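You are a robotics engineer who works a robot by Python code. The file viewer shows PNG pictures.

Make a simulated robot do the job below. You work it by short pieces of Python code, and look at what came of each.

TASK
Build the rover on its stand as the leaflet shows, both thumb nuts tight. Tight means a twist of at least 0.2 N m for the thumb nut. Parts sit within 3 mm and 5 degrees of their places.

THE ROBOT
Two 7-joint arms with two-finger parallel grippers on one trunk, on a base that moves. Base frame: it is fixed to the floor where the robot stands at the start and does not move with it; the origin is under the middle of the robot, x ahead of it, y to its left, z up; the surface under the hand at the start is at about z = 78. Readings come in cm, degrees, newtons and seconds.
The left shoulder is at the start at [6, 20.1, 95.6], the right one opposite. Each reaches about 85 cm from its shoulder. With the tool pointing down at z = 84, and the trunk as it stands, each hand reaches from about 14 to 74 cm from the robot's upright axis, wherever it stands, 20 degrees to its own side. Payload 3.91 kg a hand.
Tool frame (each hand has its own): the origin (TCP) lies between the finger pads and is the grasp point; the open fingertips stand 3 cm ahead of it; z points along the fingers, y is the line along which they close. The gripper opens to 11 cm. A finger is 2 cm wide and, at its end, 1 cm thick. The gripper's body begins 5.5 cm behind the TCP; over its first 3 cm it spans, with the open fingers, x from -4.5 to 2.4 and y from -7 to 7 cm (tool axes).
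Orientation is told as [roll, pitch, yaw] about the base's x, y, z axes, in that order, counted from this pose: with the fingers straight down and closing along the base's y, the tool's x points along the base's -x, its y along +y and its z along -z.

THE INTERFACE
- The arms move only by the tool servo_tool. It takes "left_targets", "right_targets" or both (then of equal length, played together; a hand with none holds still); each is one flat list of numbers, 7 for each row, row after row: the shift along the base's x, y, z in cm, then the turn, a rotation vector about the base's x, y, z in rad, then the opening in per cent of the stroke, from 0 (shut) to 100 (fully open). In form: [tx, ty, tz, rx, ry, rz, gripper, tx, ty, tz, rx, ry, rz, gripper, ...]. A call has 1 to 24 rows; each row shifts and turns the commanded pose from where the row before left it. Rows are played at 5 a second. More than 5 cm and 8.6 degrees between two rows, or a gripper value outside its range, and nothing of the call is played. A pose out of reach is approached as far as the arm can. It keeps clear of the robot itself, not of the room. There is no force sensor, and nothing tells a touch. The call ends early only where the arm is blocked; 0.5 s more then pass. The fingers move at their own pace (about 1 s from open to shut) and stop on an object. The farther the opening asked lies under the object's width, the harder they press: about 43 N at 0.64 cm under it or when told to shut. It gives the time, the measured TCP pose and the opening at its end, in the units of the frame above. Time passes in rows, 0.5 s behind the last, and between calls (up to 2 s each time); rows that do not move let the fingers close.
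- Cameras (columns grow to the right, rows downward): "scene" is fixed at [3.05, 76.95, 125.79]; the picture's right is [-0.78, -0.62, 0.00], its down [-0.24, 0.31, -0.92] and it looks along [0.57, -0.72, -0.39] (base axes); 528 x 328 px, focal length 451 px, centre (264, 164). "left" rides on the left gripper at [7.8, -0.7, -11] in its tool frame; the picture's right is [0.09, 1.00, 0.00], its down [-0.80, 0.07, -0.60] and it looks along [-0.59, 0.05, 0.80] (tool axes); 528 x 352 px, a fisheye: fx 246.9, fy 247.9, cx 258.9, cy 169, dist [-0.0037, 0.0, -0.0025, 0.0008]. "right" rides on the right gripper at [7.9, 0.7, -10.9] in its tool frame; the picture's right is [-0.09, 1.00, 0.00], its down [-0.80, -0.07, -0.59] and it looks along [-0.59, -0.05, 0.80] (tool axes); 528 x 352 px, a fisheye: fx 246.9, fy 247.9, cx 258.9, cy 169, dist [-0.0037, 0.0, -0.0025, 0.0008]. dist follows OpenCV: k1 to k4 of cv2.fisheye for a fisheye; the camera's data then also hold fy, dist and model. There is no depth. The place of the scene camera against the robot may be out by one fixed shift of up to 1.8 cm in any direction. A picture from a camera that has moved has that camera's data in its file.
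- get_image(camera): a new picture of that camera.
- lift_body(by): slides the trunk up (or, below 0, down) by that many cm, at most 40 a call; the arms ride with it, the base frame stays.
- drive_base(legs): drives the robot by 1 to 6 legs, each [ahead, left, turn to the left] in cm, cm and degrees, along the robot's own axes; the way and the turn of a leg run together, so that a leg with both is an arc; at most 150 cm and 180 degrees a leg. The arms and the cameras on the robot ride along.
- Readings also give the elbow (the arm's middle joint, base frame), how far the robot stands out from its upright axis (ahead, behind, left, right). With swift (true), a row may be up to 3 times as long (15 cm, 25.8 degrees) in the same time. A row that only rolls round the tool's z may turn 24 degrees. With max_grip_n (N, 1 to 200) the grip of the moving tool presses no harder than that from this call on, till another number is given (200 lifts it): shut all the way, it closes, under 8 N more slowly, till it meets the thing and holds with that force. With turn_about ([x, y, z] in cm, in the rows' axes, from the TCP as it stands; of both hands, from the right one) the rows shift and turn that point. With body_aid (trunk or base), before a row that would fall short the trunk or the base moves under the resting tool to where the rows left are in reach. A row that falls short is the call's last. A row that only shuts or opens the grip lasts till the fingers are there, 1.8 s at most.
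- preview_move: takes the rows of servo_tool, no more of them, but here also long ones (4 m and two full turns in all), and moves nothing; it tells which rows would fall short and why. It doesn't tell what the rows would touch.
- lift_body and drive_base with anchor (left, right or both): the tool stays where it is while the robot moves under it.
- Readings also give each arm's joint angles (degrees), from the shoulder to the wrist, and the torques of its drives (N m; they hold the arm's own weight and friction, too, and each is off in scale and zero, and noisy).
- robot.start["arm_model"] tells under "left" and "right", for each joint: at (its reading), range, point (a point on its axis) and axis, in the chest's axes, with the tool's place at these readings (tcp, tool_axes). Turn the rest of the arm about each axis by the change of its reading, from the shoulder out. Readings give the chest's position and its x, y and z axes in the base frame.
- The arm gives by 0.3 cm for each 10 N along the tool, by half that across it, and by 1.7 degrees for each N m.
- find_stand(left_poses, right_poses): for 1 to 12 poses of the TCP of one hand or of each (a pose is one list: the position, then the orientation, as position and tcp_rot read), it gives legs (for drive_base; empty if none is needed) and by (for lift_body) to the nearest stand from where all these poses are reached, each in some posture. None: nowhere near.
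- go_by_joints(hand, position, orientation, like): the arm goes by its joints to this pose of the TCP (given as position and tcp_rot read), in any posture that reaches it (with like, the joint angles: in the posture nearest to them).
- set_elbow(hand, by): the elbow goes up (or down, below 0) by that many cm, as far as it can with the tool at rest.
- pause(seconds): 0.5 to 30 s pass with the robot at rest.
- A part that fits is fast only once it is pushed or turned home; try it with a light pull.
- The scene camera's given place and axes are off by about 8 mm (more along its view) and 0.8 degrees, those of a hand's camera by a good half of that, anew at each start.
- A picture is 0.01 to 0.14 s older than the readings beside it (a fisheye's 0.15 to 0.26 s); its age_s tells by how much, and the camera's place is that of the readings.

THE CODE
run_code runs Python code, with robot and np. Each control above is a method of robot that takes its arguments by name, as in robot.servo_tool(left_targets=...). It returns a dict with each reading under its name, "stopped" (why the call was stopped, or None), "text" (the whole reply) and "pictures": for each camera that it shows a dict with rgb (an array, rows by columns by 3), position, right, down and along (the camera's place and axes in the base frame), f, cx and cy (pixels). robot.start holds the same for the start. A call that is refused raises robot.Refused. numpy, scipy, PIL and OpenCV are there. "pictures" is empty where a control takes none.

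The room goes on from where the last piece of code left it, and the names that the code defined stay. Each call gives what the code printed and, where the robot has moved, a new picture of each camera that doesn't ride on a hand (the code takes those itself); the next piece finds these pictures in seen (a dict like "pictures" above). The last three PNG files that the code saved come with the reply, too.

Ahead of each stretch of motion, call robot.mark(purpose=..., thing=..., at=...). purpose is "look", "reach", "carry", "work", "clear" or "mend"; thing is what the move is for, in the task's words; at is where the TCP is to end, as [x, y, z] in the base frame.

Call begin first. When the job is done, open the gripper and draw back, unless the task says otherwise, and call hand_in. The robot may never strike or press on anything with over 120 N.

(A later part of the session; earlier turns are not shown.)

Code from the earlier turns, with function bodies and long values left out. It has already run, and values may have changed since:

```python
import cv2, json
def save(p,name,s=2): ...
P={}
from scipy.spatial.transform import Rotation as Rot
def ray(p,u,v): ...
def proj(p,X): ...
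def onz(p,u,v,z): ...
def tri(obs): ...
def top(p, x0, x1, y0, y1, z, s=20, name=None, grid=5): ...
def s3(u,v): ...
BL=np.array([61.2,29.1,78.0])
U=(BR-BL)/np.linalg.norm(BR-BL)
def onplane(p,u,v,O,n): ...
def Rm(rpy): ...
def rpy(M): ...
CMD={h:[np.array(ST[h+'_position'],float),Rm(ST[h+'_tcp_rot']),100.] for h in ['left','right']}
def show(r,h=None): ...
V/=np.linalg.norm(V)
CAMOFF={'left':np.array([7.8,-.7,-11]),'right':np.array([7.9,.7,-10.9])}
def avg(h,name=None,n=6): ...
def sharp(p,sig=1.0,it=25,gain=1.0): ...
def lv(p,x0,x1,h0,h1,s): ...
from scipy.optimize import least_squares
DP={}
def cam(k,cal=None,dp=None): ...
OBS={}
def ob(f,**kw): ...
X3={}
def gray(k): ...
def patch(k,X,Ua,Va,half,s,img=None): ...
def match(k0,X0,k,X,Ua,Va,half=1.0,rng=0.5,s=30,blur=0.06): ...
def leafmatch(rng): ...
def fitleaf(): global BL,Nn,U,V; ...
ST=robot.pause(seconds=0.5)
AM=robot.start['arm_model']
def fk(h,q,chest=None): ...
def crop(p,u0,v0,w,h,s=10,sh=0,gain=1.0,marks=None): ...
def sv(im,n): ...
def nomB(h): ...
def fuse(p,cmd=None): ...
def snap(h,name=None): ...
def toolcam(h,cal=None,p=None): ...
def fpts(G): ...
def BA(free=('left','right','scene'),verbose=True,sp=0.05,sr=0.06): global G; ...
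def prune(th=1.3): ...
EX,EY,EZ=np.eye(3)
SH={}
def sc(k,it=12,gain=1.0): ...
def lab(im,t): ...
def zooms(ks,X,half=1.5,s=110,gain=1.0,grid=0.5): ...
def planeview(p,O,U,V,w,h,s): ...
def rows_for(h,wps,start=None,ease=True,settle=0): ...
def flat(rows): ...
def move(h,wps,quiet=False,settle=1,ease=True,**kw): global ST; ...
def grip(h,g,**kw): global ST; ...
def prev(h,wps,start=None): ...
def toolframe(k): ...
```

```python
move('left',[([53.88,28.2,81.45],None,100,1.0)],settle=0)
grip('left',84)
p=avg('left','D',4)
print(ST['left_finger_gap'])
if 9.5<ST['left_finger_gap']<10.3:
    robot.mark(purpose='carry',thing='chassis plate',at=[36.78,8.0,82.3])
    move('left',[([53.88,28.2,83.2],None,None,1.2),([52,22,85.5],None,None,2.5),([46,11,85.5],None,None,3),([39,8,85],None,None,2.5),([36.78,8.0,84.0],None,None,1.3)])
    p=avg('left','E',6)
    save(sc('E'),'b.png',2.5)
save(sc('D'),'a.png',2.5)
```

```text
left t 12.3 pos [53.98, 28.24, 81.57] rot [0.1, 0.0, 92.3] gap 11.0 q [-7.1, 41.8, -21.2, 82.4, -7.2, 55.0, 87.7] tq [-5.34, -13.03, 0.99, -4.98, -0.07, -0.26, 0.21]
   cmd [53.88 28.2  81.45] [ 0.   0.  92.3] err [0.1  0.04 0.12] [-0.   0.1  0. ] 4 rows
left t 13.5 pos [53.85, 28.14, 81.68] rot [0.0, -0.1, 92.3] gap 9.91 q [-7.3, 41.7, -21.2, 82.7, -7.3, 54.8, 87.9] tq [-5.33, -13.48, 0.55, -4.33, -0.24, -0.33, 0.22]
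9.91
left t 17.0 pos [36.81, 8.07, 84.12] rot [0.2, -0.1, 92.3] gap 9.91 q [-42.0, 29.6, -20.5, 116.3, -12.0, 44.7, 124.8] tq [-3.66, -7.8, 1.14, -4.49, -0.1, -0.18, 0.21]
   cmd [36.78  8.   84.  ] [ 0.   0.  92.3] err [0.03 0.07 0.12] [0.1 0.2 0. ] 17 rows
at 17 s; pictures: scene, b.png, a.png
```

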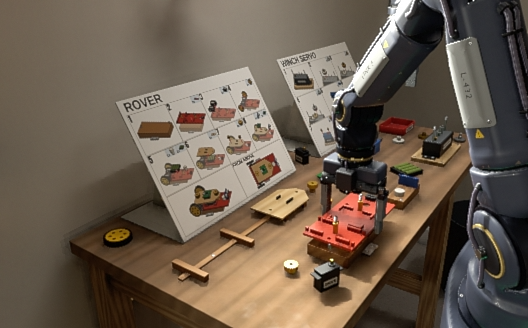

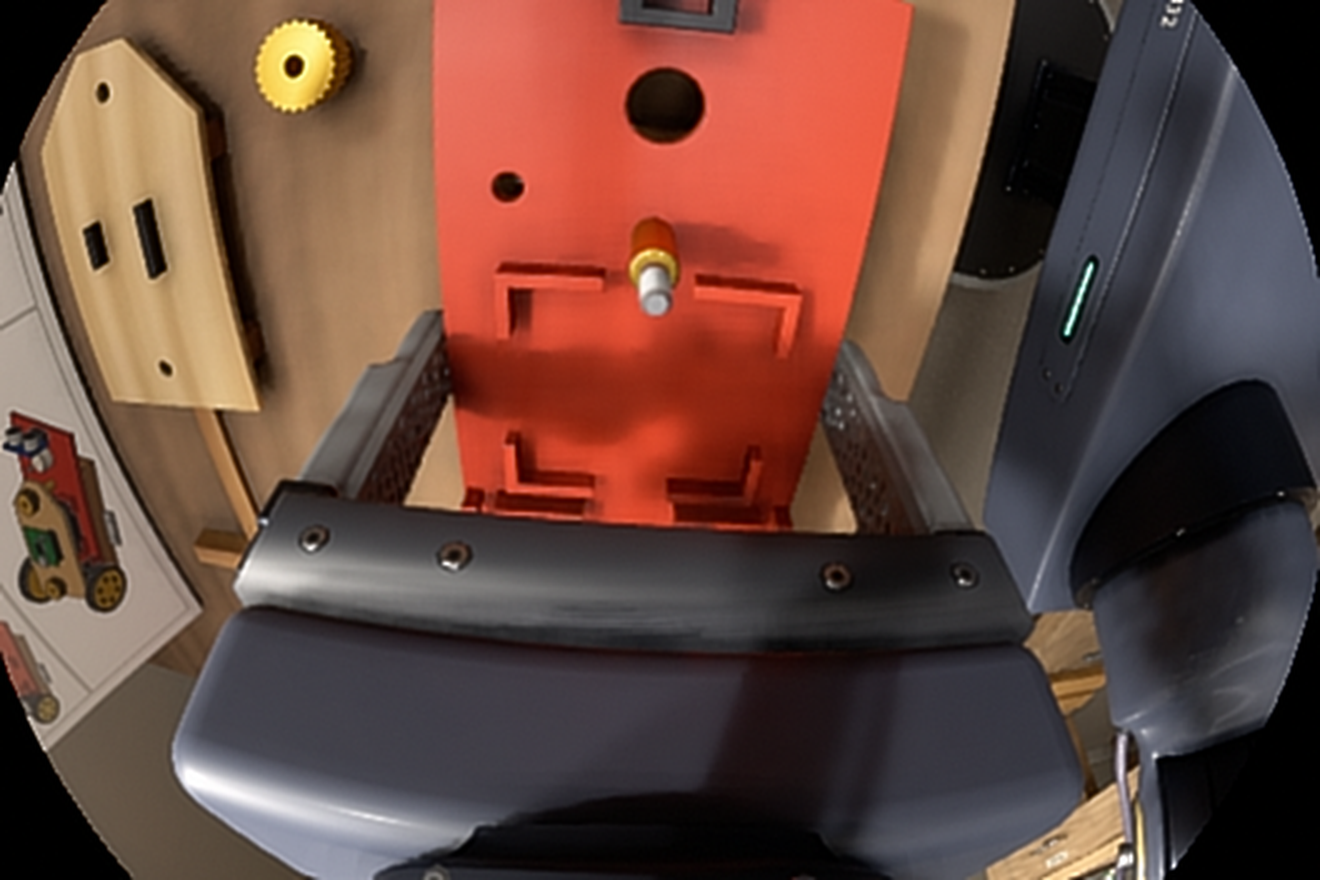

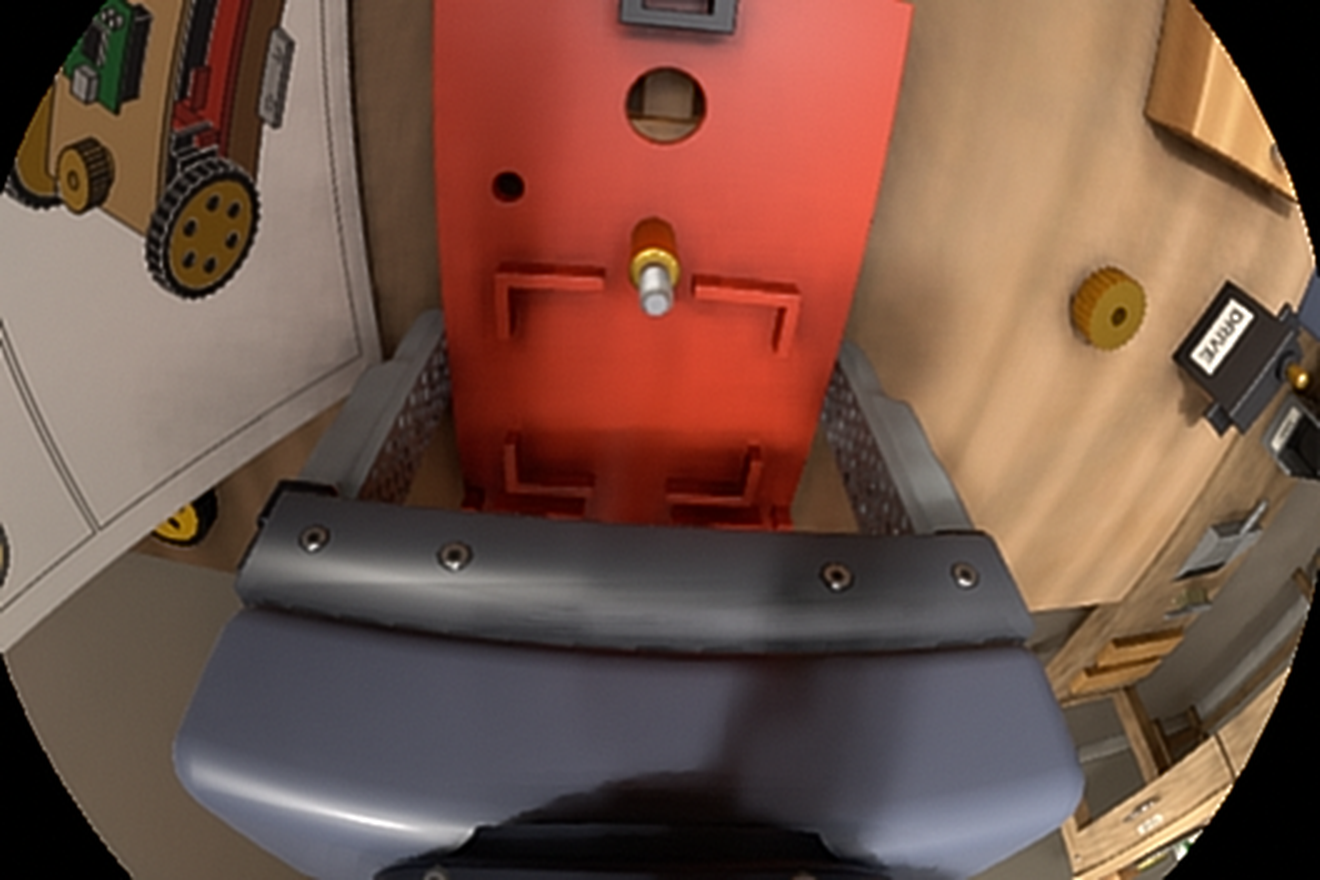

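```python
GONE=set()
def addview(k,feats=None,th=0.9,rng=0.6,half=0.75):
    n=0;c=cam(k)
    for f in (feats or list(OBS)):
        if f not in X3 or f in GONE or len(OBS[f])<2: continue
        lf=f.startswith('lf');Ua,Va=(U,V) if lf else (EX,EY);X=X3[f]
        d=X-c['position'];d/=np.linalg.norm(d)
        if d@c['along']<0.3: continue
        refs=[r for r in OBS[f] if r!=k and P[r]['cam']!='scene']
        if not refs: continue
        def cost(r):
            e=X-cam(r)['position'];return np.linalg.norm(e/np.linalg.norm(e)-d)*(0.3 if lf else 1)+np.linalg.norm(e)/40
        r=min(refs,key=cost);cr=cam(r);e=ray(cr,*OBS[f][r]);X0=cr['position']+e*((X-cr['position'])@e)
        uv,s_=match(r,X0,k,X,Ua,Va,1.2 if lf else half,rng,20 if lf else 30,0.1 if lf else 0.07)
        if s_>(0.95 if lf else th): OBS[f][k]=uv;n+=1
    print(k,'added',n,[f for f in OBS if k in OBS[f] and not f.startswith('lf')])
addview('C');GONE|={'ch_fn','ch_ff','ch_ph','ch_ch'};addview('D');addview('E')
BA(verbose=False);prune();BA()
for f in X3:
    if not f.startswith('lf'): print(f,np.round(X3[f],2))
for k in 'CDE': T_,M_=toolframe(k);print(k,T_,rpy(M_))
```

```text
C added 6 ['ch_ph', 'ch_ch', 'n1']
D added 3 ['n1']
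E added 8 ['dk_hr', 'dk_rn', 'n2']
left [ 0.183 -0.186 -0.558 -0.084  0.101  0.269] +- [0.02 0.06 0.09 0.09 0.08 0.06]
right [0.114 0.677 0.003 0.217 0.3   0.104] +- [0.03 0.06 0.09 0.11 0.09 0.06]
scene [ 0.039  0.44  -1.974  0.38  -0.44   0.786] +- [0.22 0.22 0.17 0.13 0.13 0.12]
G [ 0.96  3.    2.26  4.58  2.52 -6.27  5.53] [np.float64(0.27), np.float64(0.59)]
left0 43 rms 0.22 max 1.02 [-0.    0.01  0.01 -0.01  0.01  0.05]
A 35 rms 0.15 max 0.50 [-0.07 -0.05 -0.05  0.49  0.06 -0.65]
right0 10 rms 0.25 max 0.69 [-0.01 -0.   -0.04 -0.02  0.01  0.01]
scene1 46 rms 0.14 max 0.64 [0. 0. 0. 0. 0. 0.]
B2 14 rms 0.12 max 0.27 [-0.01  0.04  0.02  0.01  0.03  0.  ]
leaf2 38 rms 0.11 max 0.43 [-0.17  0.16 -0.14 -0.07 -0.04 -0.02]
C 6 rms 0.11 max 0.21 [-0.04 -0.02  0.03  0.    0.01 -0.03]
E 8 rms 0.14 max 0.29 [ 0.04 -0.03 -0.   -0.02 -0.01 -0.02]
D 3 rms 0.14 max 0.26 [ 0.04 -0.   -0.    0.   -0.   -0.03]
leaf1 22 rms 0.08 max 0.33 [-0.07  0.02 -0.14  0.02  0.31 -0.01]
ch_fn [49.28 18.07 79.5 ]
ch_ff [59.29 18.45 79.66]
ch_ph [57.33 23.64 79.63]
ch_ch [54.13 21.47 79.69]
dk_hf [55.03  0.53 79.56]
dk_hr [54.57 11.01 79.55]
dk_rn [50.37 12.58 79.47]
dk_rf [58.61 12.81 79.69]
n1 [39.8  24.18 79.29]
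n2 [46.85  0.7  80.05]
n3 [54.08 -4.8  80.  ]
st_ff [41.15  2.62 80.05]
st_fn [32.84  2.19 80.19]
st_rf [40.28 18.21 80.08]
st_rn [32.23 17.81 79.99]
C [53.95345375 28.16034866 83.7843333 ] [ 1.50102657e-01 -5.54028461e-03  9.22755611e+01]
D [53.92937719 28.1294747  81.65320016] [ 8.51019571e-02 -7.70255125e-02  9.22437626e+01]
E [36.88260915  7.93134814 84.16537327] [ 0.28695416 -0.10019615 92.2574384 ]
at 17 s; pictures: none, as the robot has not moved
```

```python
def darkcen(k,X,r=0.55,Ua=EX,Va=EY,s=40,sign=1,it=3):
    X=np.array(X,float)
    for _ in range(it):
        g,ok,_=patch(k,X,Ua,Va,r,s); g=np.exp(g)*sign; n=(g.shape[0]-1)/2; a,b=np.meshgrid(np.arange(g.shape[1])-n,np.arange(g.shape[0])-n); rr=np.hypot(a,b)/s
        bg=np.median(g[(rr>r*0.85)&(rr<=r)]); lo=np.percentile(g[rr<r],5); w=np.clip(((bg+lo)/2-g)/abs(bg-lo)*5+.5,0,1)*(rr<r)
        X=X+Ua*(w*a).sum()/w.sum()/s+Va*(w*b).sum()/w.sum()/s
    return X,2*np.sqrt(w.sum()/np.pi)/s
TD,MD=toolframe('D');TE,ME=toolframe('E')
hf,d=darkcen('D',[57.33,23.64,79.63]);print(hf,d)
print(darkcen('C',[57.33,23.64,79.63]),darkcen('B2',[57.33,23.64,79.63]),darkcen('left0',[57.33,23.64,79.63]),darkcen('left0',[53.45,37.26,79.63]))
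hr=darkcen('left0',[53.45,37.26,79.63])[0]+hf-darkcen('left0',[57.33,23.64,79.63])[0]
hfE=TE+ME@MD.T@(hf-TD);hrE=TE+ME@MD.T@(hr-TD);print(hfE,hrE,darkcen('E',hfE))
sv(np.vstack([zooms(['A','left0','right0'],[40.3,3.3,80.85],1.2,160),zooms(['A','B2','C'],[36.3,17.1,80.85],1.2,160),zooms(['A','B2','C'],[36.3,17.1,80.05],1.2,160)]),'a.png')
```

```text
[57.41102817 23.62349955 79.63      ] 0.6986664
(array([57.33184562, 23.63626893, 79.63      ]), np.float32(0.69689953)) (array([57.32352036, 23.62488307, 79.63      ]), np.float32(0.64348197)) (array([57.32528107, 23.62628043, 79.63      ]), np.float32(0.60314006)) (array([53.39158521, 37.2634162 , 79.63      ]), np.float32(0.62410367))
[40.35818184  3.4267617  82.12867498] [36.42118779 17.06293438 82.14621479] (array([40.37565034,  3.43567949, 82.12867498]), np.float32(0.6933935))
at 17 s; pictures: a.png
```

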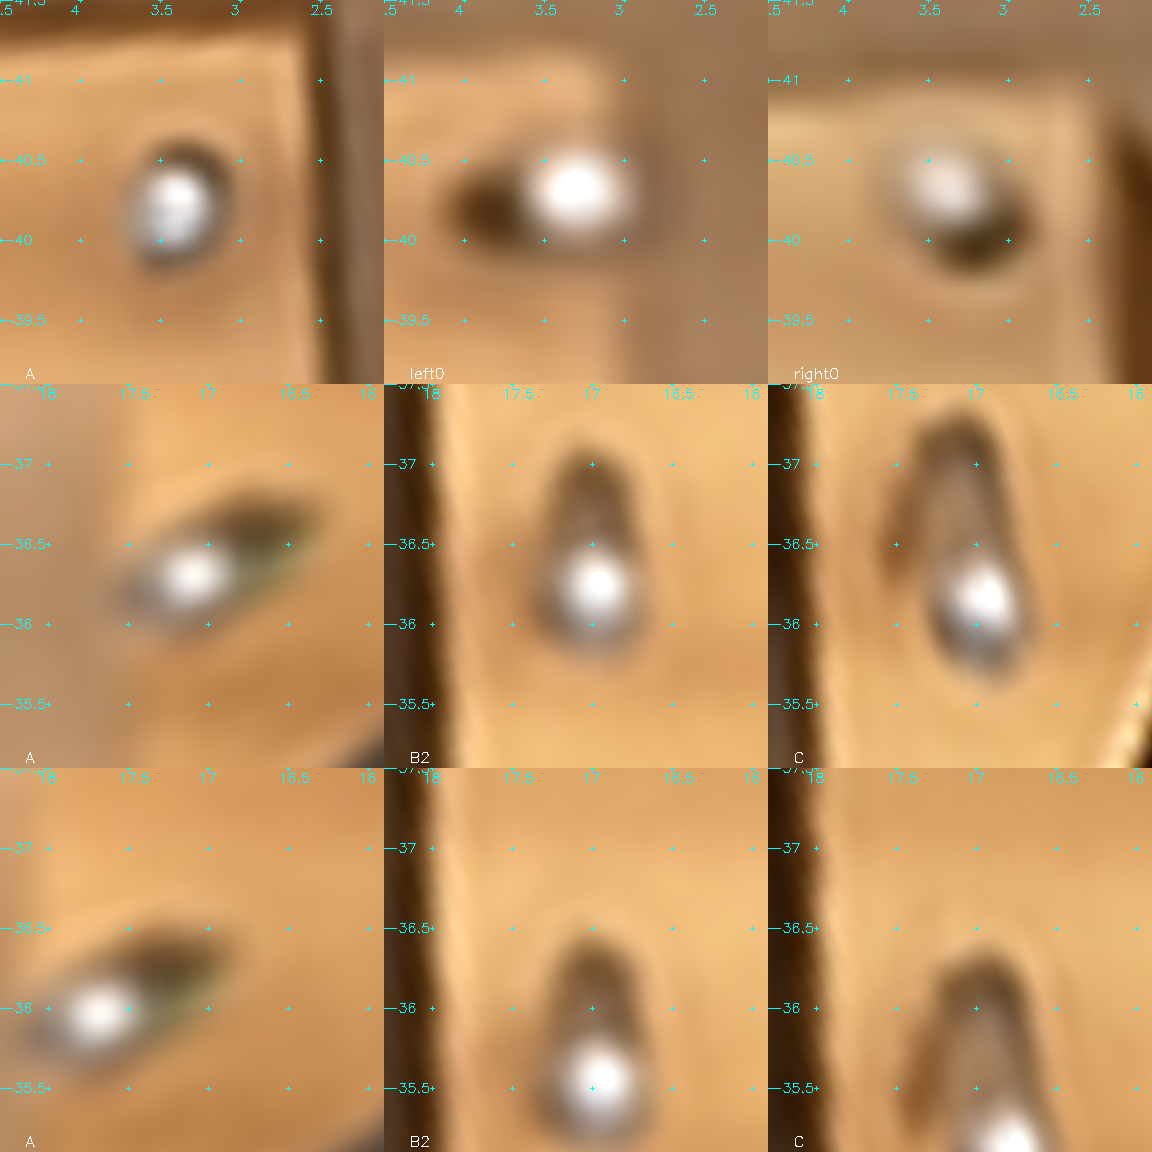

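```python
move('left',[([36.63,7.95,83.45],[-0.1,0,92.5],None,0.6),([36.63,7.95,82.8],None,None,0.3)])
p=avg('left','F',4);addview('F');BA(verbose=False)
TF,MF=toolframe('F');print(TF,rpy(MF))
hfF=TF+MF@MD.T@(hf-TD);hrF=TF+MF@MD.T@(hr-TD);print(hfF,hrF,darkcen('F',hfF))
sv(zooms(['F'],hfF,1.2,200,2.0),'a.png');save(sc('F'),'b.png',2)
```

```text
left t 18.2 pos [36.73, 7.97, 83.0] rot [0.3, -0.1, 92.3] gap 9.91 q [-41.5, 31.1, -20.5, 117.2, -11.9, 42.2, 124.9] tq [-3.31, -7.84, 0.95, -3.79, -0.09, -0.36, 0.19]
   cmd [36.63  7.95 82.8 ] [-0.1  0.  92.5] err [0.1  0.02 0.2 ] [ 0.1  0.4 -0.2] 5 rows
F added 7 ['dk_hr', 'dk_rn', 'n2']
[36.67235536  7.88930463 82.99694328] [ 0.29649941 -0.12180505 92.29842486]
[40.15078091  3.38796105 80.95794694] [36.20403256 17.02130508 80.98124998] (array([40.03824363,  3.34783472, 80.95794694]), np.float32(0.48226276))
at 18 s; pictures: scene, a.png, b.png
```

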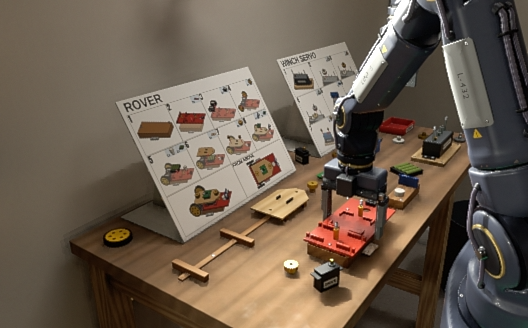

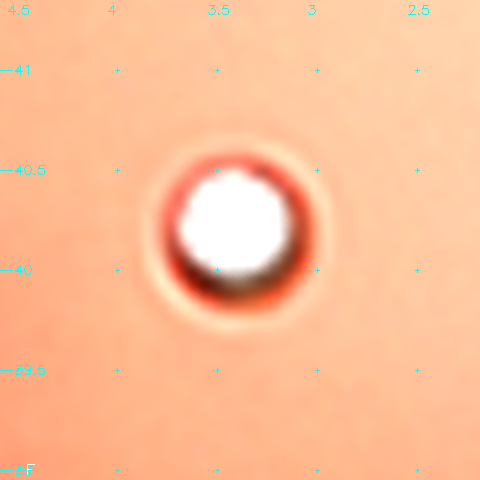

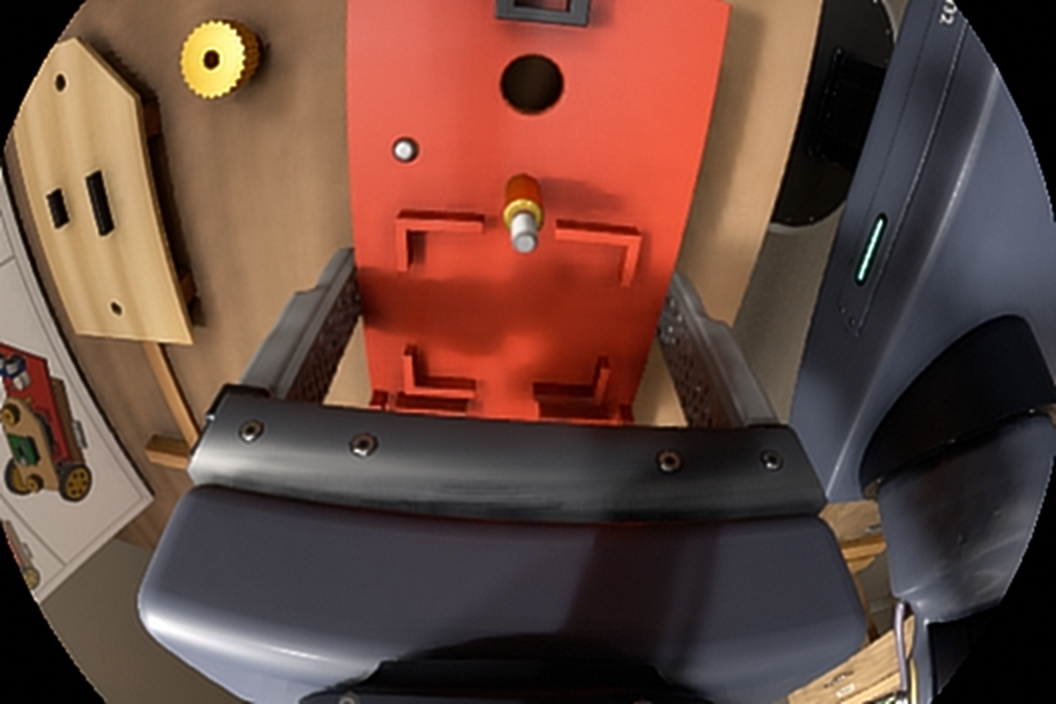

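```python
move('left',[([36.65,7.95,82.05],None,None,0.25)])
p=avg('left','G',4);addview('G');BA(verbose=False)
TG,MG=toolframe('G');print(TG,rpy(MG))
print(TG+MG@MD.T@(hf-TD),TG+MG@MD.T@(hr-TD))
avg('scene','sG',4)
sv(np.hstack([crop(P['D'],170,0,160,210,4),crop(P['G'],170,0,160,210,4)]),'a.png');sv(crop(P['sG'],280,180,130,110,9,5),'b.png')
```

```text
left t 19.3 pos [36.77, 7.77, 82.62] rot [0.4, 0.0, 92.2] gap 9.91 q [-41.3, 31.6, -20.4, 117.3, -11.8, 41.5, 124.7] tq [-2.77, -5.03, 1.08, -2.11, 0.03, -0.24, 0.08]
   cmd [36.65  7.95 82.05] [-0.1  0.  92.5] err [ 0.12 -0.18  0.57] [-0.   0.5 -0.3] 5 rows
G added 7 ['dk_hr', 'dk_rn', 'n2']
[36.72465192  7.86941823 82.64678634] [ 3.11029469e-01 -2.69304908e-02  9.22494382e+01]
[40.19884561  3.36171514 80.61463589] [36.26375275 16.99844779 80.6159813 ]
at 19 s; pictures: scene, a.png, b.png
```

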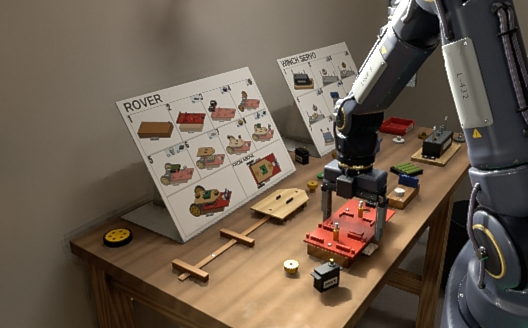

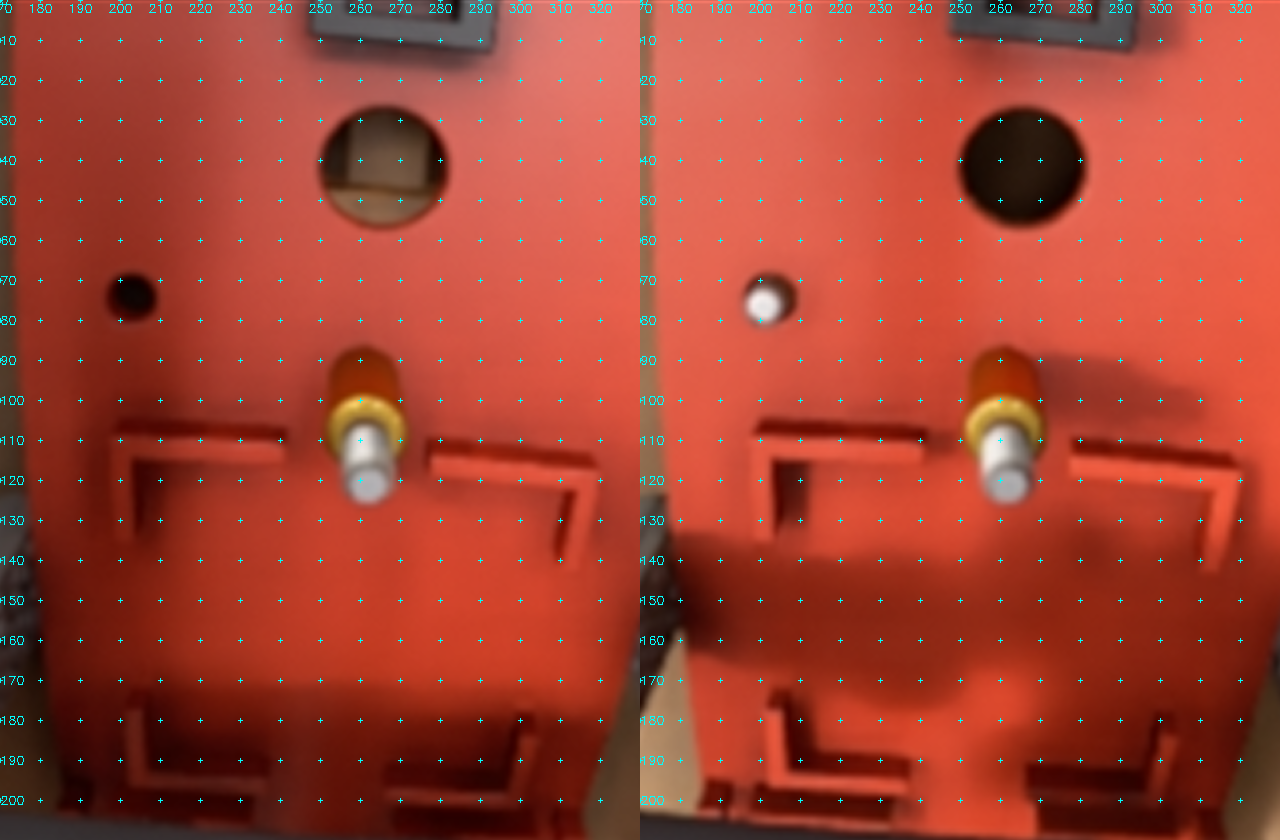

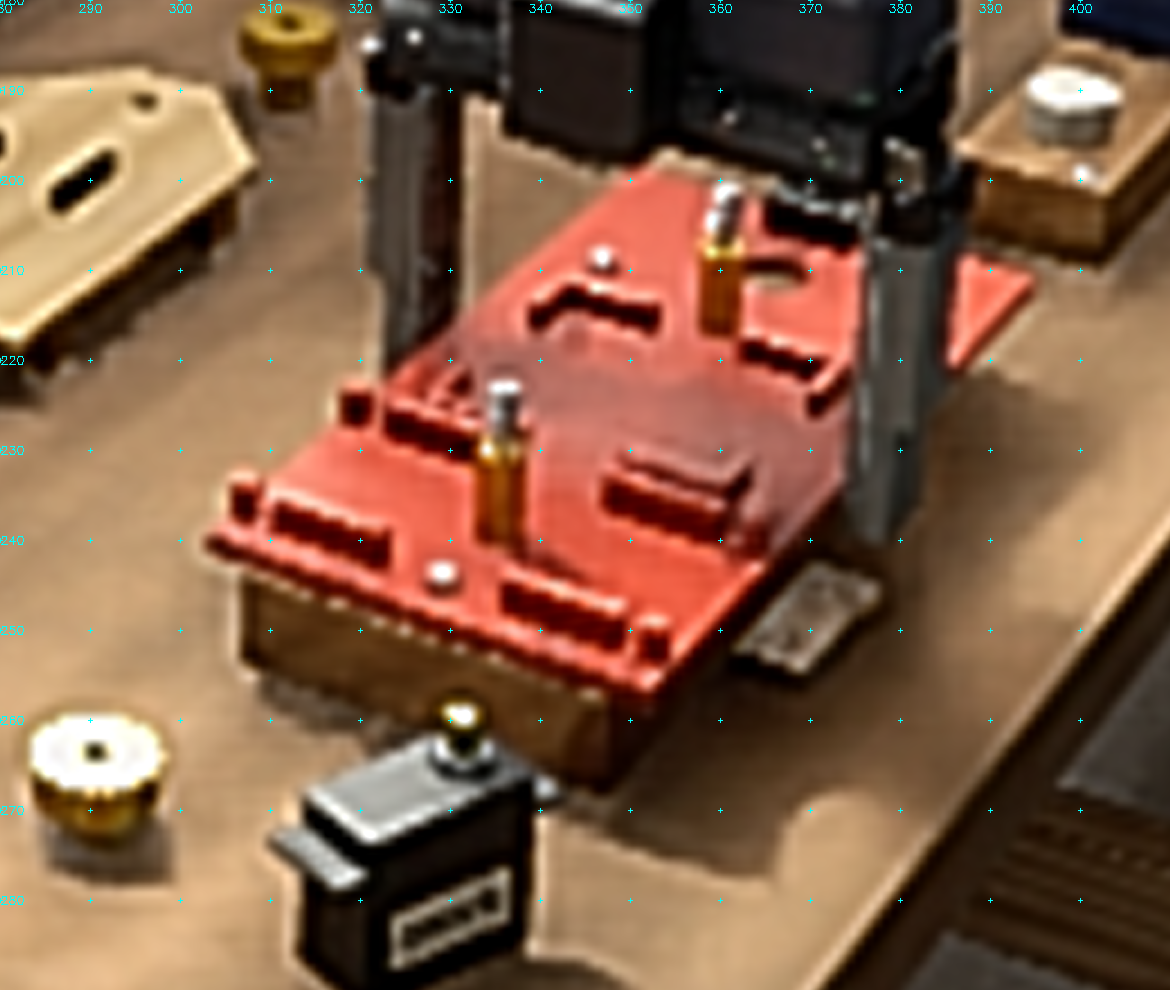

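```python
robot.mark(purpose='work',thing='chassis plate',at=[36.7,7.9,82.6])
move('left',[([36.65,7.92,81.7],None,None,0.2)])
p=avg('left','H',4);addview('H');BA(verbose=False)
TH,MH=toolframe('H');print(TH,rpy(MH))
print(TH+MH@MD.T@(hf-TD),TH+MH@MD.T@(hr-TD))
```

```text
left t 20.0 pos [36.8, 7.73, 82.62] rot [0.4, 0.0, 92.2] gap 9.91 q [-41.3, 31.8, -20.4, 117.1, -11.7, 41.6, 124.8] tq [-1.77, -1.79, 1.68, -0.1, 0.14, -0.3, -0.12]
   cmd [36.65  7.92 81.7 ] [-0.1  0.  92.5] err [ 0.15 -0.19  0.92] [-0.   0.5 -0.3] 3 rows
H added 7 ['dk_hr', 'dk_rn', 'n2']
[36.7463463   7.82890456 82.63072618] [ 3.31276135e-01 -4.19401715e-02  9.22691519e+01]
[40.22135265  3.32290164 80.59619603] [36.28156651 16.95827778 80.60235188]
at 20 s; pictures: scene
```

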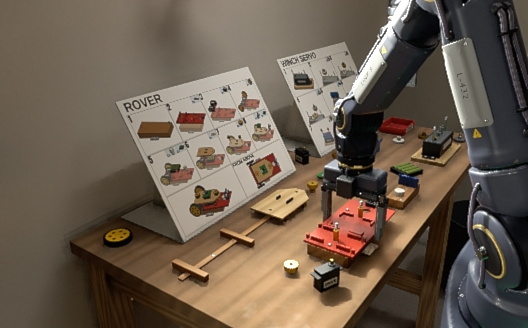

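```python
def boxl(x0,x1,y0,y1,z0,z1):
    c=[np.array([x,y,z]) for x in (x0,x1) for y in (y0,y1) for z in (z0,z1)]
    return [np.array([c[i],c[j]]) for i in range(8) for j in range(i+1,8) if bin(i^j).count('1')==1]
def circ(c,r,ax=2,n=32):
    t=np.linspace(0,2*np.pi,n+1);X=np.zeros((n+1,3))+c;X[:,(ax+1)%3]+=r*np.cos(t);X[:,(ax+2)%3]+=r*np.sin(t);return [X]
def tf(ls,T,M): return [np.asarray(l)@M.T+T for l in ls]
def Rz(a): return Rot.from_euler('z',a,degrees=True).as_matrix()
def look(k,X,half=4,size=520,lines=None,up=EZ,gain=1.0,it=12,col=(0,255,0),pts=None):
    # virtual pinhole view of picture k centred on X
    c=sc(k,it,gain);X=np.array(X,float);d=X-c['position'];D=np.linalg.norm(d);d/=D
    up=np.array(up,float)
    if abs(d@up)>0.97: up=EX
    r=np.cross(d,up);r/=np.linalg.norm(r);dn=np.cross(d,r);s=size/(2*half)
    im=planeview(c,X-r*half-dn*half,r,dn,2*half,2*half,s).copy()
    v=dict(position=c['position'],right=r,down=dn,along=d,f=D*s,cx=size/2,cy=size/2)
    VV[k]=(v,c)
    for l in lines or []:
        cv2.polylines(im,[np.round(proj(v,l)*16).astype(np.int32)],False,col,1,cv2.LINE_AA,4)
    for x in pts if pts is not None else []:
        cv2.drawMarker(im,tuple(int(round(t)) for t in proj(v,np.array(x,float))),(255,0,255),cv2.MARKER_CROSS,9,1)
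    return lab(im,k)
VV={}
def vpix(k,u,v):
    vc,c=VV[k];return proj(c,c['position']+ray(vc,u,v)*10)
def grid(ims,n=3):
    ims=list(ims)
    while len(ims)%n: ims.append(np.zeros_like(ims[0]))
    return np.vstack([np.hstack(ims[i:i+n]) for i in range(0,len(ims),n)])
sv(grid([look(k,[32,23,80.3],4,gain=1.6) for k in ['scene1','right0','B2','C','D','A']]),'a.png')
VV1=dict(VV)
sv(grid([look(k,[66.5,-18.5,80.3],4.5,gain=2) for k in ['scene1','left0','leaf2']]),'b.png')
```

```text
at 20 s; pictures: a.png, b.png
```

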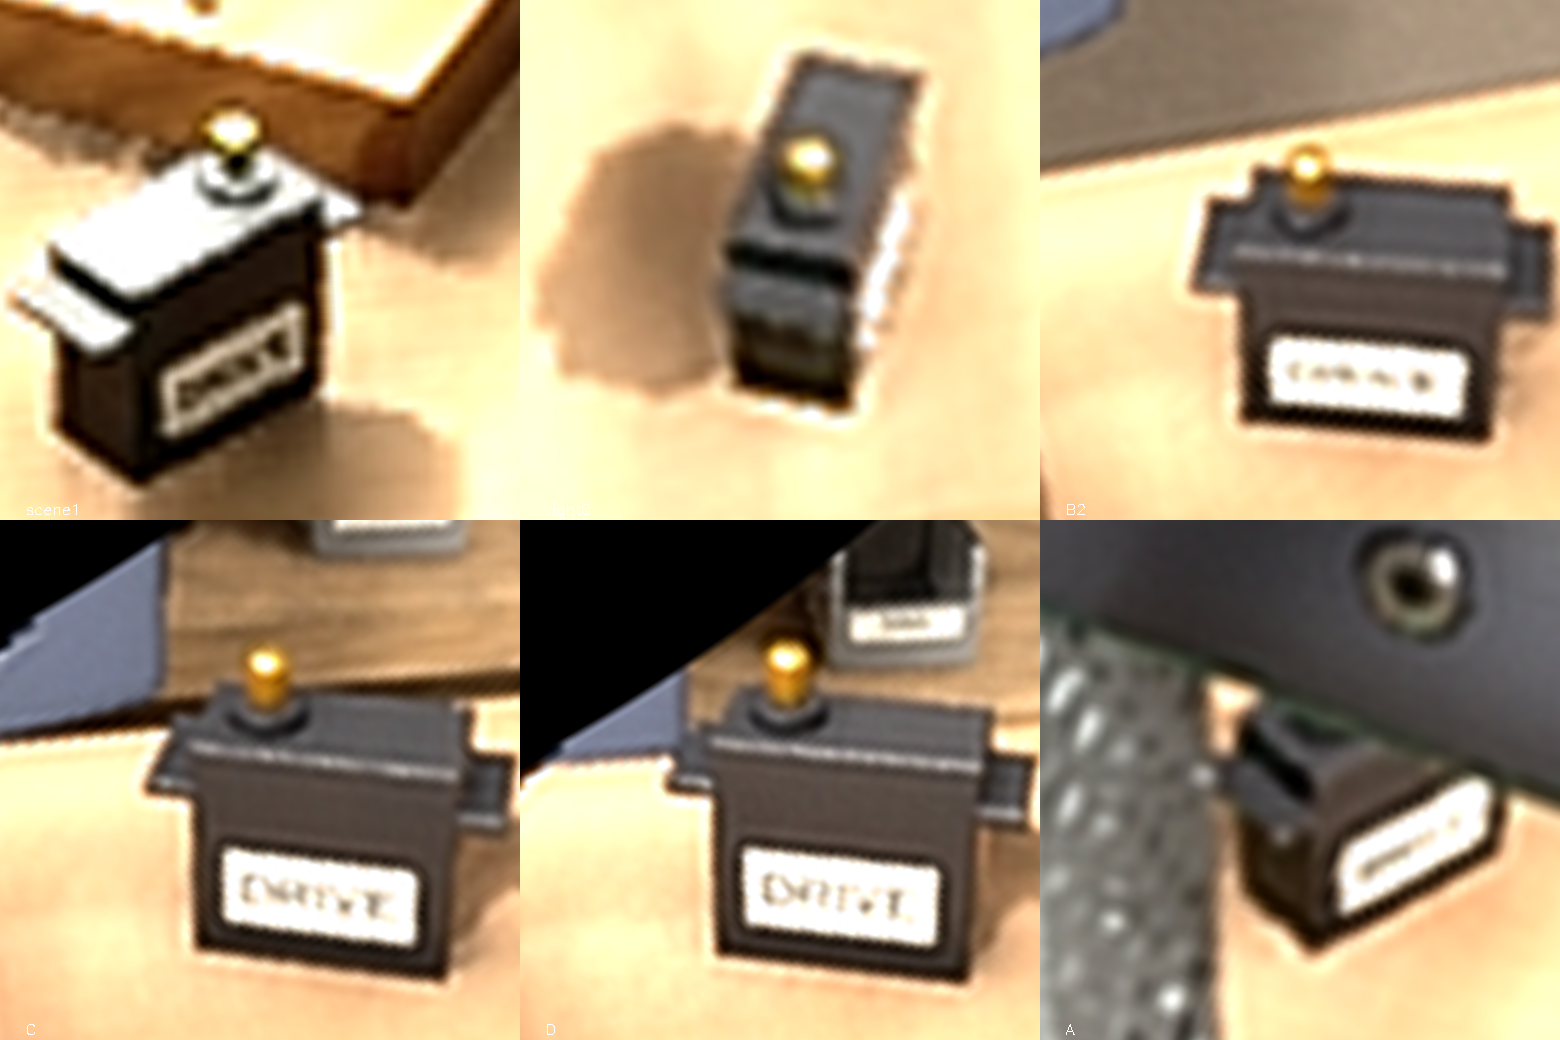

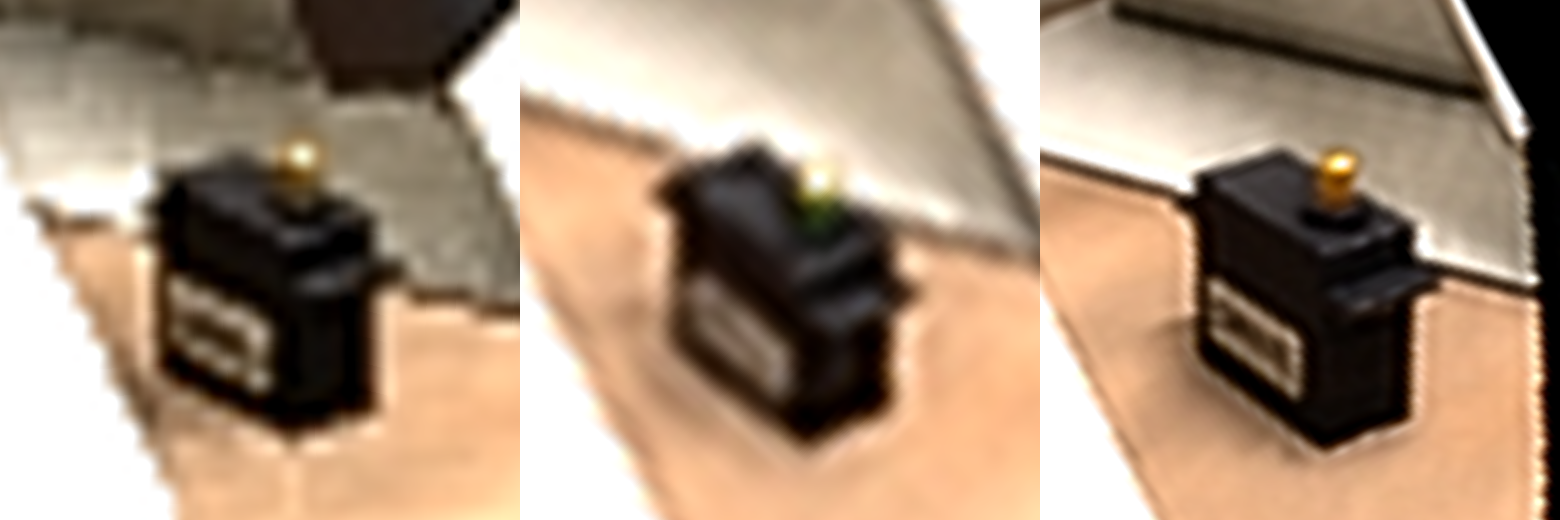

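```python
VV2=dict(VV)
def vp(VVx,k,u,v):
    vc,c=VVx[k];return proj(c,c['position']+ray(vc,u%520,v%520)*10)
o1=[('D',718,954,1,1,'0'),('D',968,982,-1,1,'0'),('D',711,740,1,1,'h'),('D',983,770,-1,1,'h'),('D',993,710,-1,-1,'h'),('D',738,688,1,-1,'h'),
('D',667,777,1,1,'f2'),('D',668,790,1,1,'f1'),('D',1028,817,-1,1,'f2'),('D',1028,828,-1,1,'f1'),('D',1036,757,-1,-1,'f2'),('D',788,650,0,0,'s'),
('scene1',49,250,-1,1,'h'),('scene1',128,298,-1,-1,'h'),('scene1',320,197,1,-1,'h'),('scene1',140,485,-1,-1,'0'),('scene1',55,432,-1,1,'0'),('scene1',325,385,1,-1,'0'),
('scene1',10,295,-1,1,'f2'),('scene1',92,350,-1,-1,'f2'),('scene1',362,212,1,-1,'f2'),('scene1',233,120,0,0,'s'),
('right0',797,52,-1,-1,'h'),('right0',925,73,-1,1,'h'),('right0',724,243,1,-1,'h'),('right0',862,262,1,1,'h'),('right0',733,390,1,-1,'0'),('right0',853,410,1,1,'0'),
('A',1312,952,1,1,'0'),('A',1243,893,1,-1,'0'),('A',1503,845,-1,1,'0')]
o2=[('leaf2',1325,448,1,-1,'0'),('leaf2',1200,357,-1,-1,'0'),('leaf2',1411,417,1,1,'0'),('leaf2',1196,175,-1,-1,'h'),('leaf2',1282,148,-1,1,'h'),('leaf2',1414,224,1,1,'h'),('leaf2',1324,255,1,-1,'h'),('leaf2',1339,158,0,0,'s'),
('left0',808,447,1,-1,'0'),('left0',672,345,-1,-1,'0'),('left0',893,388,1,1,'0'),('left0',819,175,0,0,'s'),
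('scene1',290,432,1,-1,'0'),('scene1',375,408,1,1,'0'),('scene1',160,375,-1,-1,'0'),('scene1',300,150,0,0,'s')]
def res(x):
    l,t,h,fl,ft,f1,f2,sx,sh_=x[:9];r=[]
    for o,VVx,ps in [(o1,VV1,x[9:13]),(o2,VV2,x[13:17])]:
        for k,u,v,a,b,c in o:
            X={'0':[a*l,b*t,0],'h':[a*l,b*t,h],'f1':[a*fl,b*ft,f1],'f2':[a*fl,b*ft,f2],'s':[sx,0,sh_]}[c]
            r.append(proj(cam(k),Rz(ps[3])@np.array(X)+ps[:3])-vp(VVx,k,u,v))
    return np.concatenate(r)
s=least_squares(res,[2,1,3.7,2.7,1,2.7,2.95,1,4.5,32,23,78,-110,66.5,-18.5,78,180],loss='soft_l1',f_scale=.5);print(np.round(s.x,2),np.sqrt((s.fun**2).mean()))
SV1=s.x[9:13].copy();SV2=s.x[13:17].copy()
# leaflet edges near servo 2
print('rover leaflet',BL,U,V)
print('winch BL',tri([(cam('left0'),*s3(135,440)),(cam('scene1'),*s3(958,472))]))
print('rover BR',tri([(cam('left0'),*s3(238,449)),(cam('scene1'),*s3(887,511)),(cam('leaf2'),*s3(217,107))]))
print('rover BL',tri([(cam('left0'),*s3(815,449)),(cam('scene1'),*s3(553,727)),(cam('leaf2'),*s3(1399,229))]))
print('winch BR',onz(cam('scene1'),*s3(1141,360),78.3), 'winch TL', tri([(cam('left0'),*s3(55,812)),(cam('leaf2'),*s3(85,820)),(cam('leaf1'),*s3(7,537))]))
print('rover TR',tri([(cam('left0'),*s3(166,862)),(cam('leaf1'),*s3(183,567))]))
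print('wheel2',tri([(cam('left0'),*s3(890,604)),(cam('scene1'),*s3(352,706))]),'wheel1',tri([(cam('left0'),*s3(189,229)),(cam('scene1'),*s3(1051,558)),(cam('right0'),*s3(757,358))]))
sv(np.hstack([look('leaf2',[68,-19,83],12,780,gain=1.5),look('scene1',[68,-19,83],14,780,gain=1.5)]),'a.png')
```

```text
[   1.95    0.94    3.65    2.65    0.93    2.78    2.96    1.03    4.8
   32.73   24.03   77.87 -109.47   66.52  -18.6    77.76  161.28] 0.364811659212785
rover leaflet [61.2961107 29.1       78.       ] [ 0.06174835 -0.99809175  0.        ] [0.50094093 0.03099141 0.86492642]
winch BL (array([ 64.08020717, -24.36412566,  77.97329202]), [[0.6, 0.5], [0.7, -0.1]])
rover BR (array([ 64.20398502, -12.32137444,  78.07211187]), [[-0.1, -0.1], [-0.1, 0.0], [0.0, 0.1]])
rover BL (array([61.3546206 , 29.76261804, 78.20394525]), [[-0.1, -0.4], [-0.0, 0.1], [-0.2, 0.7]])
winch BR [ 65.26026028 -66.2024757   78.3       ] winch TL (array([ 78.56979255, -23.29766362, 104.16548064]), [[0.3, 0.3], [-0.1, -0.0], [-0.4, -0.2]])
rover TR (array([ 78.48886403, -10.70741546, 104.17105057]), [[-0.3, -0.1], [0.5, -0.1]])
wheel2 (array([73.43517251, 36.60313914, 78.70603002]), [[-0.0, -0.1], [-0.1, -0.1]]) wheel1 (array([ 47.18233115, -10.97041903,  78.87061251]), [[0.1, 0.3], [0.0, -0.1], [-0.0, -0.4]])
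at 20 s; pictures: a.png
```

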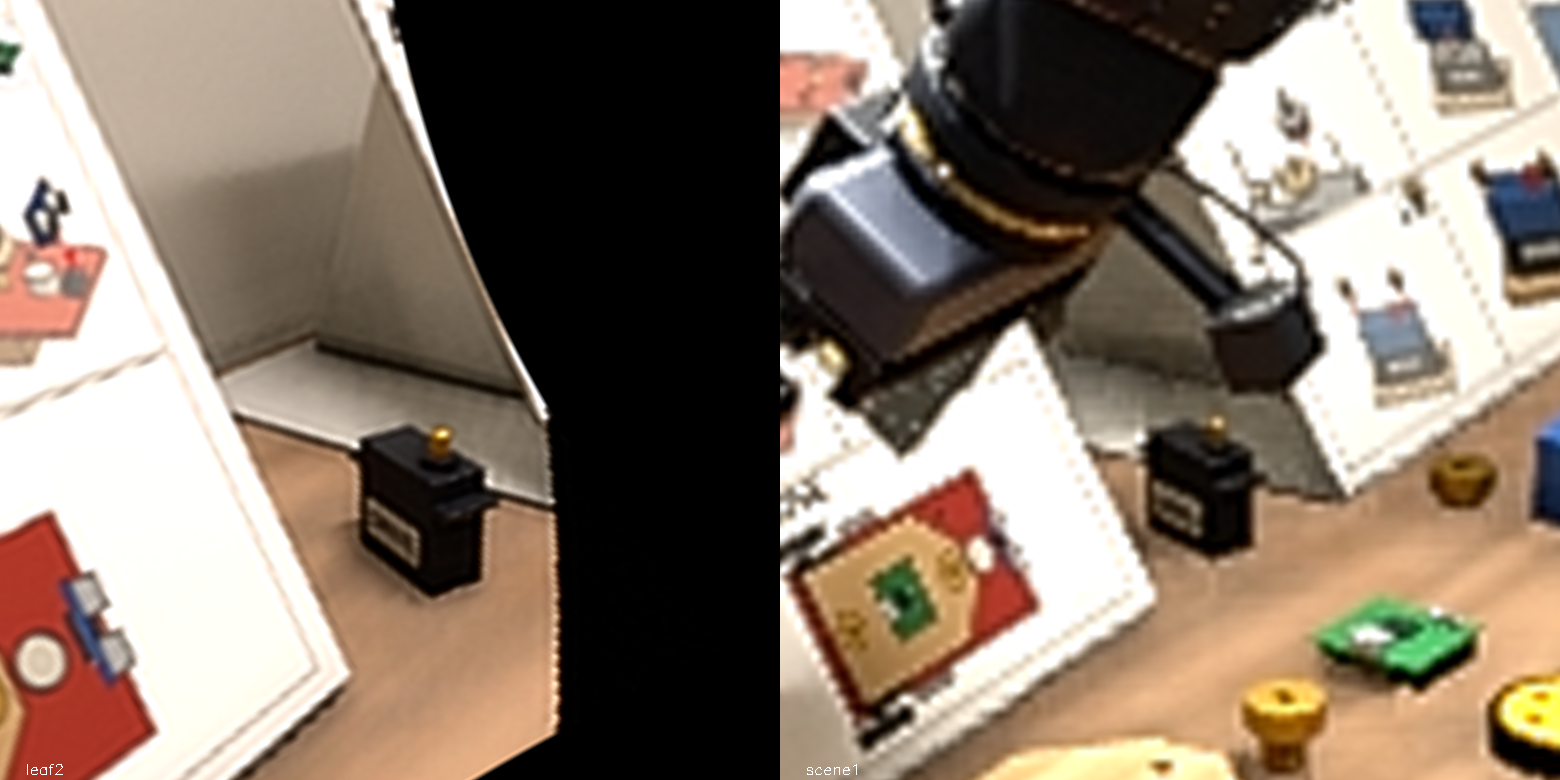

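```python
def ik(h,T,M,q0,chest=None,w=0.002):
    rg=np.array(AM[h]['range']);q0=np.clip(q0,rg[:,0]+1,rg[:,1]-1)
    def r(q):
        p,N,_,_=fk(h,q,chest);return np.concatenate([p-T,20*Rot.from_matrix(N@M.T).as_rotvec(),w*(q-q0)])
    s=least_squares(r,q0,bounds=(rg[:,0],rg[:,1]),max_nfev=60);return s.x,np.linalg.norm(s.fun[:6])
def iks(h,T,M,n=30,chest=None,pr=6):
    rg=np.array(AM[h]['range']);rs=np.random.RandomState(0);out=[]
    for i in range(n):
        q,e=ik(h,np.array(T,float),M,rs.uniform(rg[:,0]*.8,rg[:,1]*.8),chest)
        if e<0.05:
            pts=fk(h,q,chest)[2];out.append((min((q-rg[:,0]).min(),(rg[:,1]-q).min()),q,pts[3],pts[5]))
    out.sort(key=lambda o:-o[0])
    for o in out[:pr]: print('  m%.0f'%o[0],np.round(o[1]),'elbow',np.round(o[2]),'wrist',np.round(o[3]))
    return out
CY=92.27
def chf(a,b,t=0):  # chassis coordinates: a from the rear edge, b to the rover's left (far side), t above the plate
    f=np.array([-np.cos(np.radians(CY)),-np.sin(np.radians(CY)),0]);l=np.cross(EZ,f)
    return CH0+f*a+l*b+EZ*t
CH0=np.array([36.26,16.99,80.6])+0.95*np.array([np.cos(np.radians(CY)),np.sin(np.radians(CY)),0])
print(chf(0,0),chf(3.27,3.5,1),chf(3.27,-3.5,1))
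Mp=Rm([0,-45,SV1[3]+270]);tip=np.array([SV1[0],SV1[1],80.0]);Tp=tip-3*Mp[:,2];print('pick1',Tp,Mp[:,2])
for h in ['left','right']: print(h);iks(h,Tp,Mp)
Mq=Rm([0,45,2.3]);Tq=chf(3.27,3.45,1.1)-3*Mq[:,2];print('far place',Tq)
for h in ['left','right']: print(h);iks(h,Tq,Mq)
```

```text
[36.22237182 17.93925451 80.6       ] [39.84914542 14.81045071 81.6       ] [32.85463853 14.53319044 81.6       ]
pick1 [34.72874802 23.31852766 82.12132034] [-0.66665756  0.23572803 -0.70710678]
left
  m27 [-48.  77. -78.  98.  24.  88. 129.] elbow [ 28.  -0. 111.] wrist [48. 18. 97.]
  m19 [ 17.  46.  27.  98. 143. -96.  17.] elbow [ 29.  35. 115.] wrist [48. 18. 97.]
  m17 [ 19.  47.  31.  98. 141. -98.  19.] elbow [ 29.  36. 114.] wrist [48. 18. 97.]
  m13 [  26.   51.   40.   98.  -43.  102. -157.] elbow [ 29.  38. 112.] wrist [48. 18. 97.]
  m12 [  27.   51.   42.   98.  136. -103.   24.] elbow [ 29.  39. 111.] wrist [48. 18. 97.]
  m9 [ -4.  43.  -2.  98. 155. -88.   3.] elbow [ 29.  27. 119.] wrist [48. 18. 97.]
right
  m34 [ -28.   79.   28.   56.   -2.   81. -109.] elbow [ 35.  -8. 107.] wrist [48. 18. 97.]
  m34 [ -29.   79.   27.   56.   -1.   81. -110.] elbow [ 35.  -8. 107.] wrist [48. 18. 97.]
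  m34 [ -31.   78.   22.   56.    4.   81. -112.] elbow [ 34.  -7. 108.] wrist [48. 18. 97.]
  m34 [ -31.   78.   22.   56.    4.   81. -112.] elbow [ 34.  -7. 108.] wrist [48. 18. 97.]
  m33 [ -36.   76.   10.   56.   16.   82. -118.] elbow [ 32.  -5. 110.] wrist [48. 18. 97.]
  m32 [-21.  85.  48.  56. -22.  83. -99.] elbow [ 37. -10. 103.] wrist [48. 18. 97.]
far place [41.91879606 14.89360266 83.82132034]
left
  m18 [-14.  53. -14.  77.  -1.  97.  12.] elbow [ 32.  21. 117.] wrist [56. 15. 98.]
  m18 [-18.  54. -21.  77.   3.  97.   8.] elbow [ 32.  19. 117.] wrist [56. 15. 98.]
  m18 [-9. 52. -5. 77. -6. 97. 17.] elbow [ 32.  23. 116.] wrist [56. 15. 98.]
  m17 [-6. 52.  0. 77. -8. 98. 19.] elbow [ 32.  25. 116.] wrist [56. 15. 98.]
  m17 [-23.  56. -30.  77.   8.  98.   3.] elbow [ 32.  16. 117.] wrist [56. 15. 98.]
  m17 [-26.  58. -36.  77.  12.  98.  -0.] elbow [ 31.  14. 117.] wrist [56. 15. 98.]
right
  m5 [-29.  83.  17.  36.  -3. 110.  45.] elbow [ 35.  -6. 105.] wrist [56. 15. 98.]
  m5 [-29.  83.  20.  36.  -6. 110.  46.] elbow [ 35.  -7. 105.] wrist [56. 15. 98.]
  m5 [-34.  82.   2.  36.   9. 110.  40.] elbow [ 34.  -4. 106.] wrist [56. 15. 98.]
  m5 [-34.  82.   1.  36.  10. 110.  40.] elbow [ 34.  -4. 106.] wrist [56. 15. 98.]
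  m4 [-37.  82.  -8.  36.  17. 111.  37.] elbow [ 33.  -3. 107.] wrist [56. 15. 98.]
  m4 [-24.  85.  38.  36. -21. 111.  52.] elbow [ 37.  -8. 103.] wrist [56. 15. 98.]
at 20 s; pictures: none, as the robot has not moved
```

```python
robot.mark(purpose='clear',thing='chassis plate',at=[37.3,17,90])
move('left',[([36.68,7.88,82.45],None,84,1.0)],settle=0,ease=False,quiet=True)
grip('left',100)
move('left',[([36.7,7.9,86.3],None,100,2.0),([37,11,89],[0,0,93],100,2.5),([37.3,17,89.5],[0,0,97],100,2.5)])
p=avg('left','I',8);addview('I');BA(verbose=False)
save(sc('I'),'a.png',2.5)
Mch=Rz(CY+180)
def chview(k,a0,a1,b0,b1,t,s=90,gain=1.0,lines=None,g=1):
    # rover front to the right, far side up
    im=planeview(sc(k,12,gain),chf(a0,b1,t),Mch[:,0],-Mch[:,1],a1-a0,b1-b0,s).copy()
    for a in np.arange(np.ceil(a0/g)*g,a1,g):
        cv2.putText(im,'%g'%a,(int((a-a0)*s)-5,12),0,0.45,(0,255,255),1)
        for b in np.arange(np.ceil(b0/g)*g,b1,g): cv2.drawMarker(im,(int(round((a-a0)*s)),int(round((b1-b)*s))),(0,255,255),cv2.MARKER_CROSS,5,1)
    for b in np.arange(np.ceil(b0/g)*g,b1,g): cv2.putText(im,'%g'%b,(0,int((b1-b)*s)+4),0,0.45,(0,255,255),1)
    return lab(im,k)
sv(chview('I',-1,10.5,-6,6,0,110),'b.png')
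sv(chview('I',-1,10.5,-6,6,0.8,110),'c.png')
```

```text
left t 21.8 pos [36.62, 7.88, 82.54] rot [0.2, 0.0, 92.5] gap 10.99 q [-41.7, 31.9, -20.6, 117.4, -11.8, 41.3, 125.1] tq [-4.0, -7.73, 0.38, -3.15, -0.24, -0.35, 0.26]
left t 23.9 pos [37.22, 16.95, 89.53] rot [0.0, -0.1, 96.8] gap 10.99 q [-37.6, 15.7, -26.7, 116.0, -15.6, 55.0, 118.0] tq [-3.53, -3.99, 1.43, -4.47, -0.18, -0.32, 0.27]
   cmd [37.3 17.  89.5] [ 0.  0. 97.] err [-0.08 -0.05  0.03] [ 0.1  0.  -0.2] 10 rows
I added 8 ['dk_hr', 'dk_rn', 'dk_rf', 'n1']
at 24 s; pictures: scene, a.png, b.png, c.png
```

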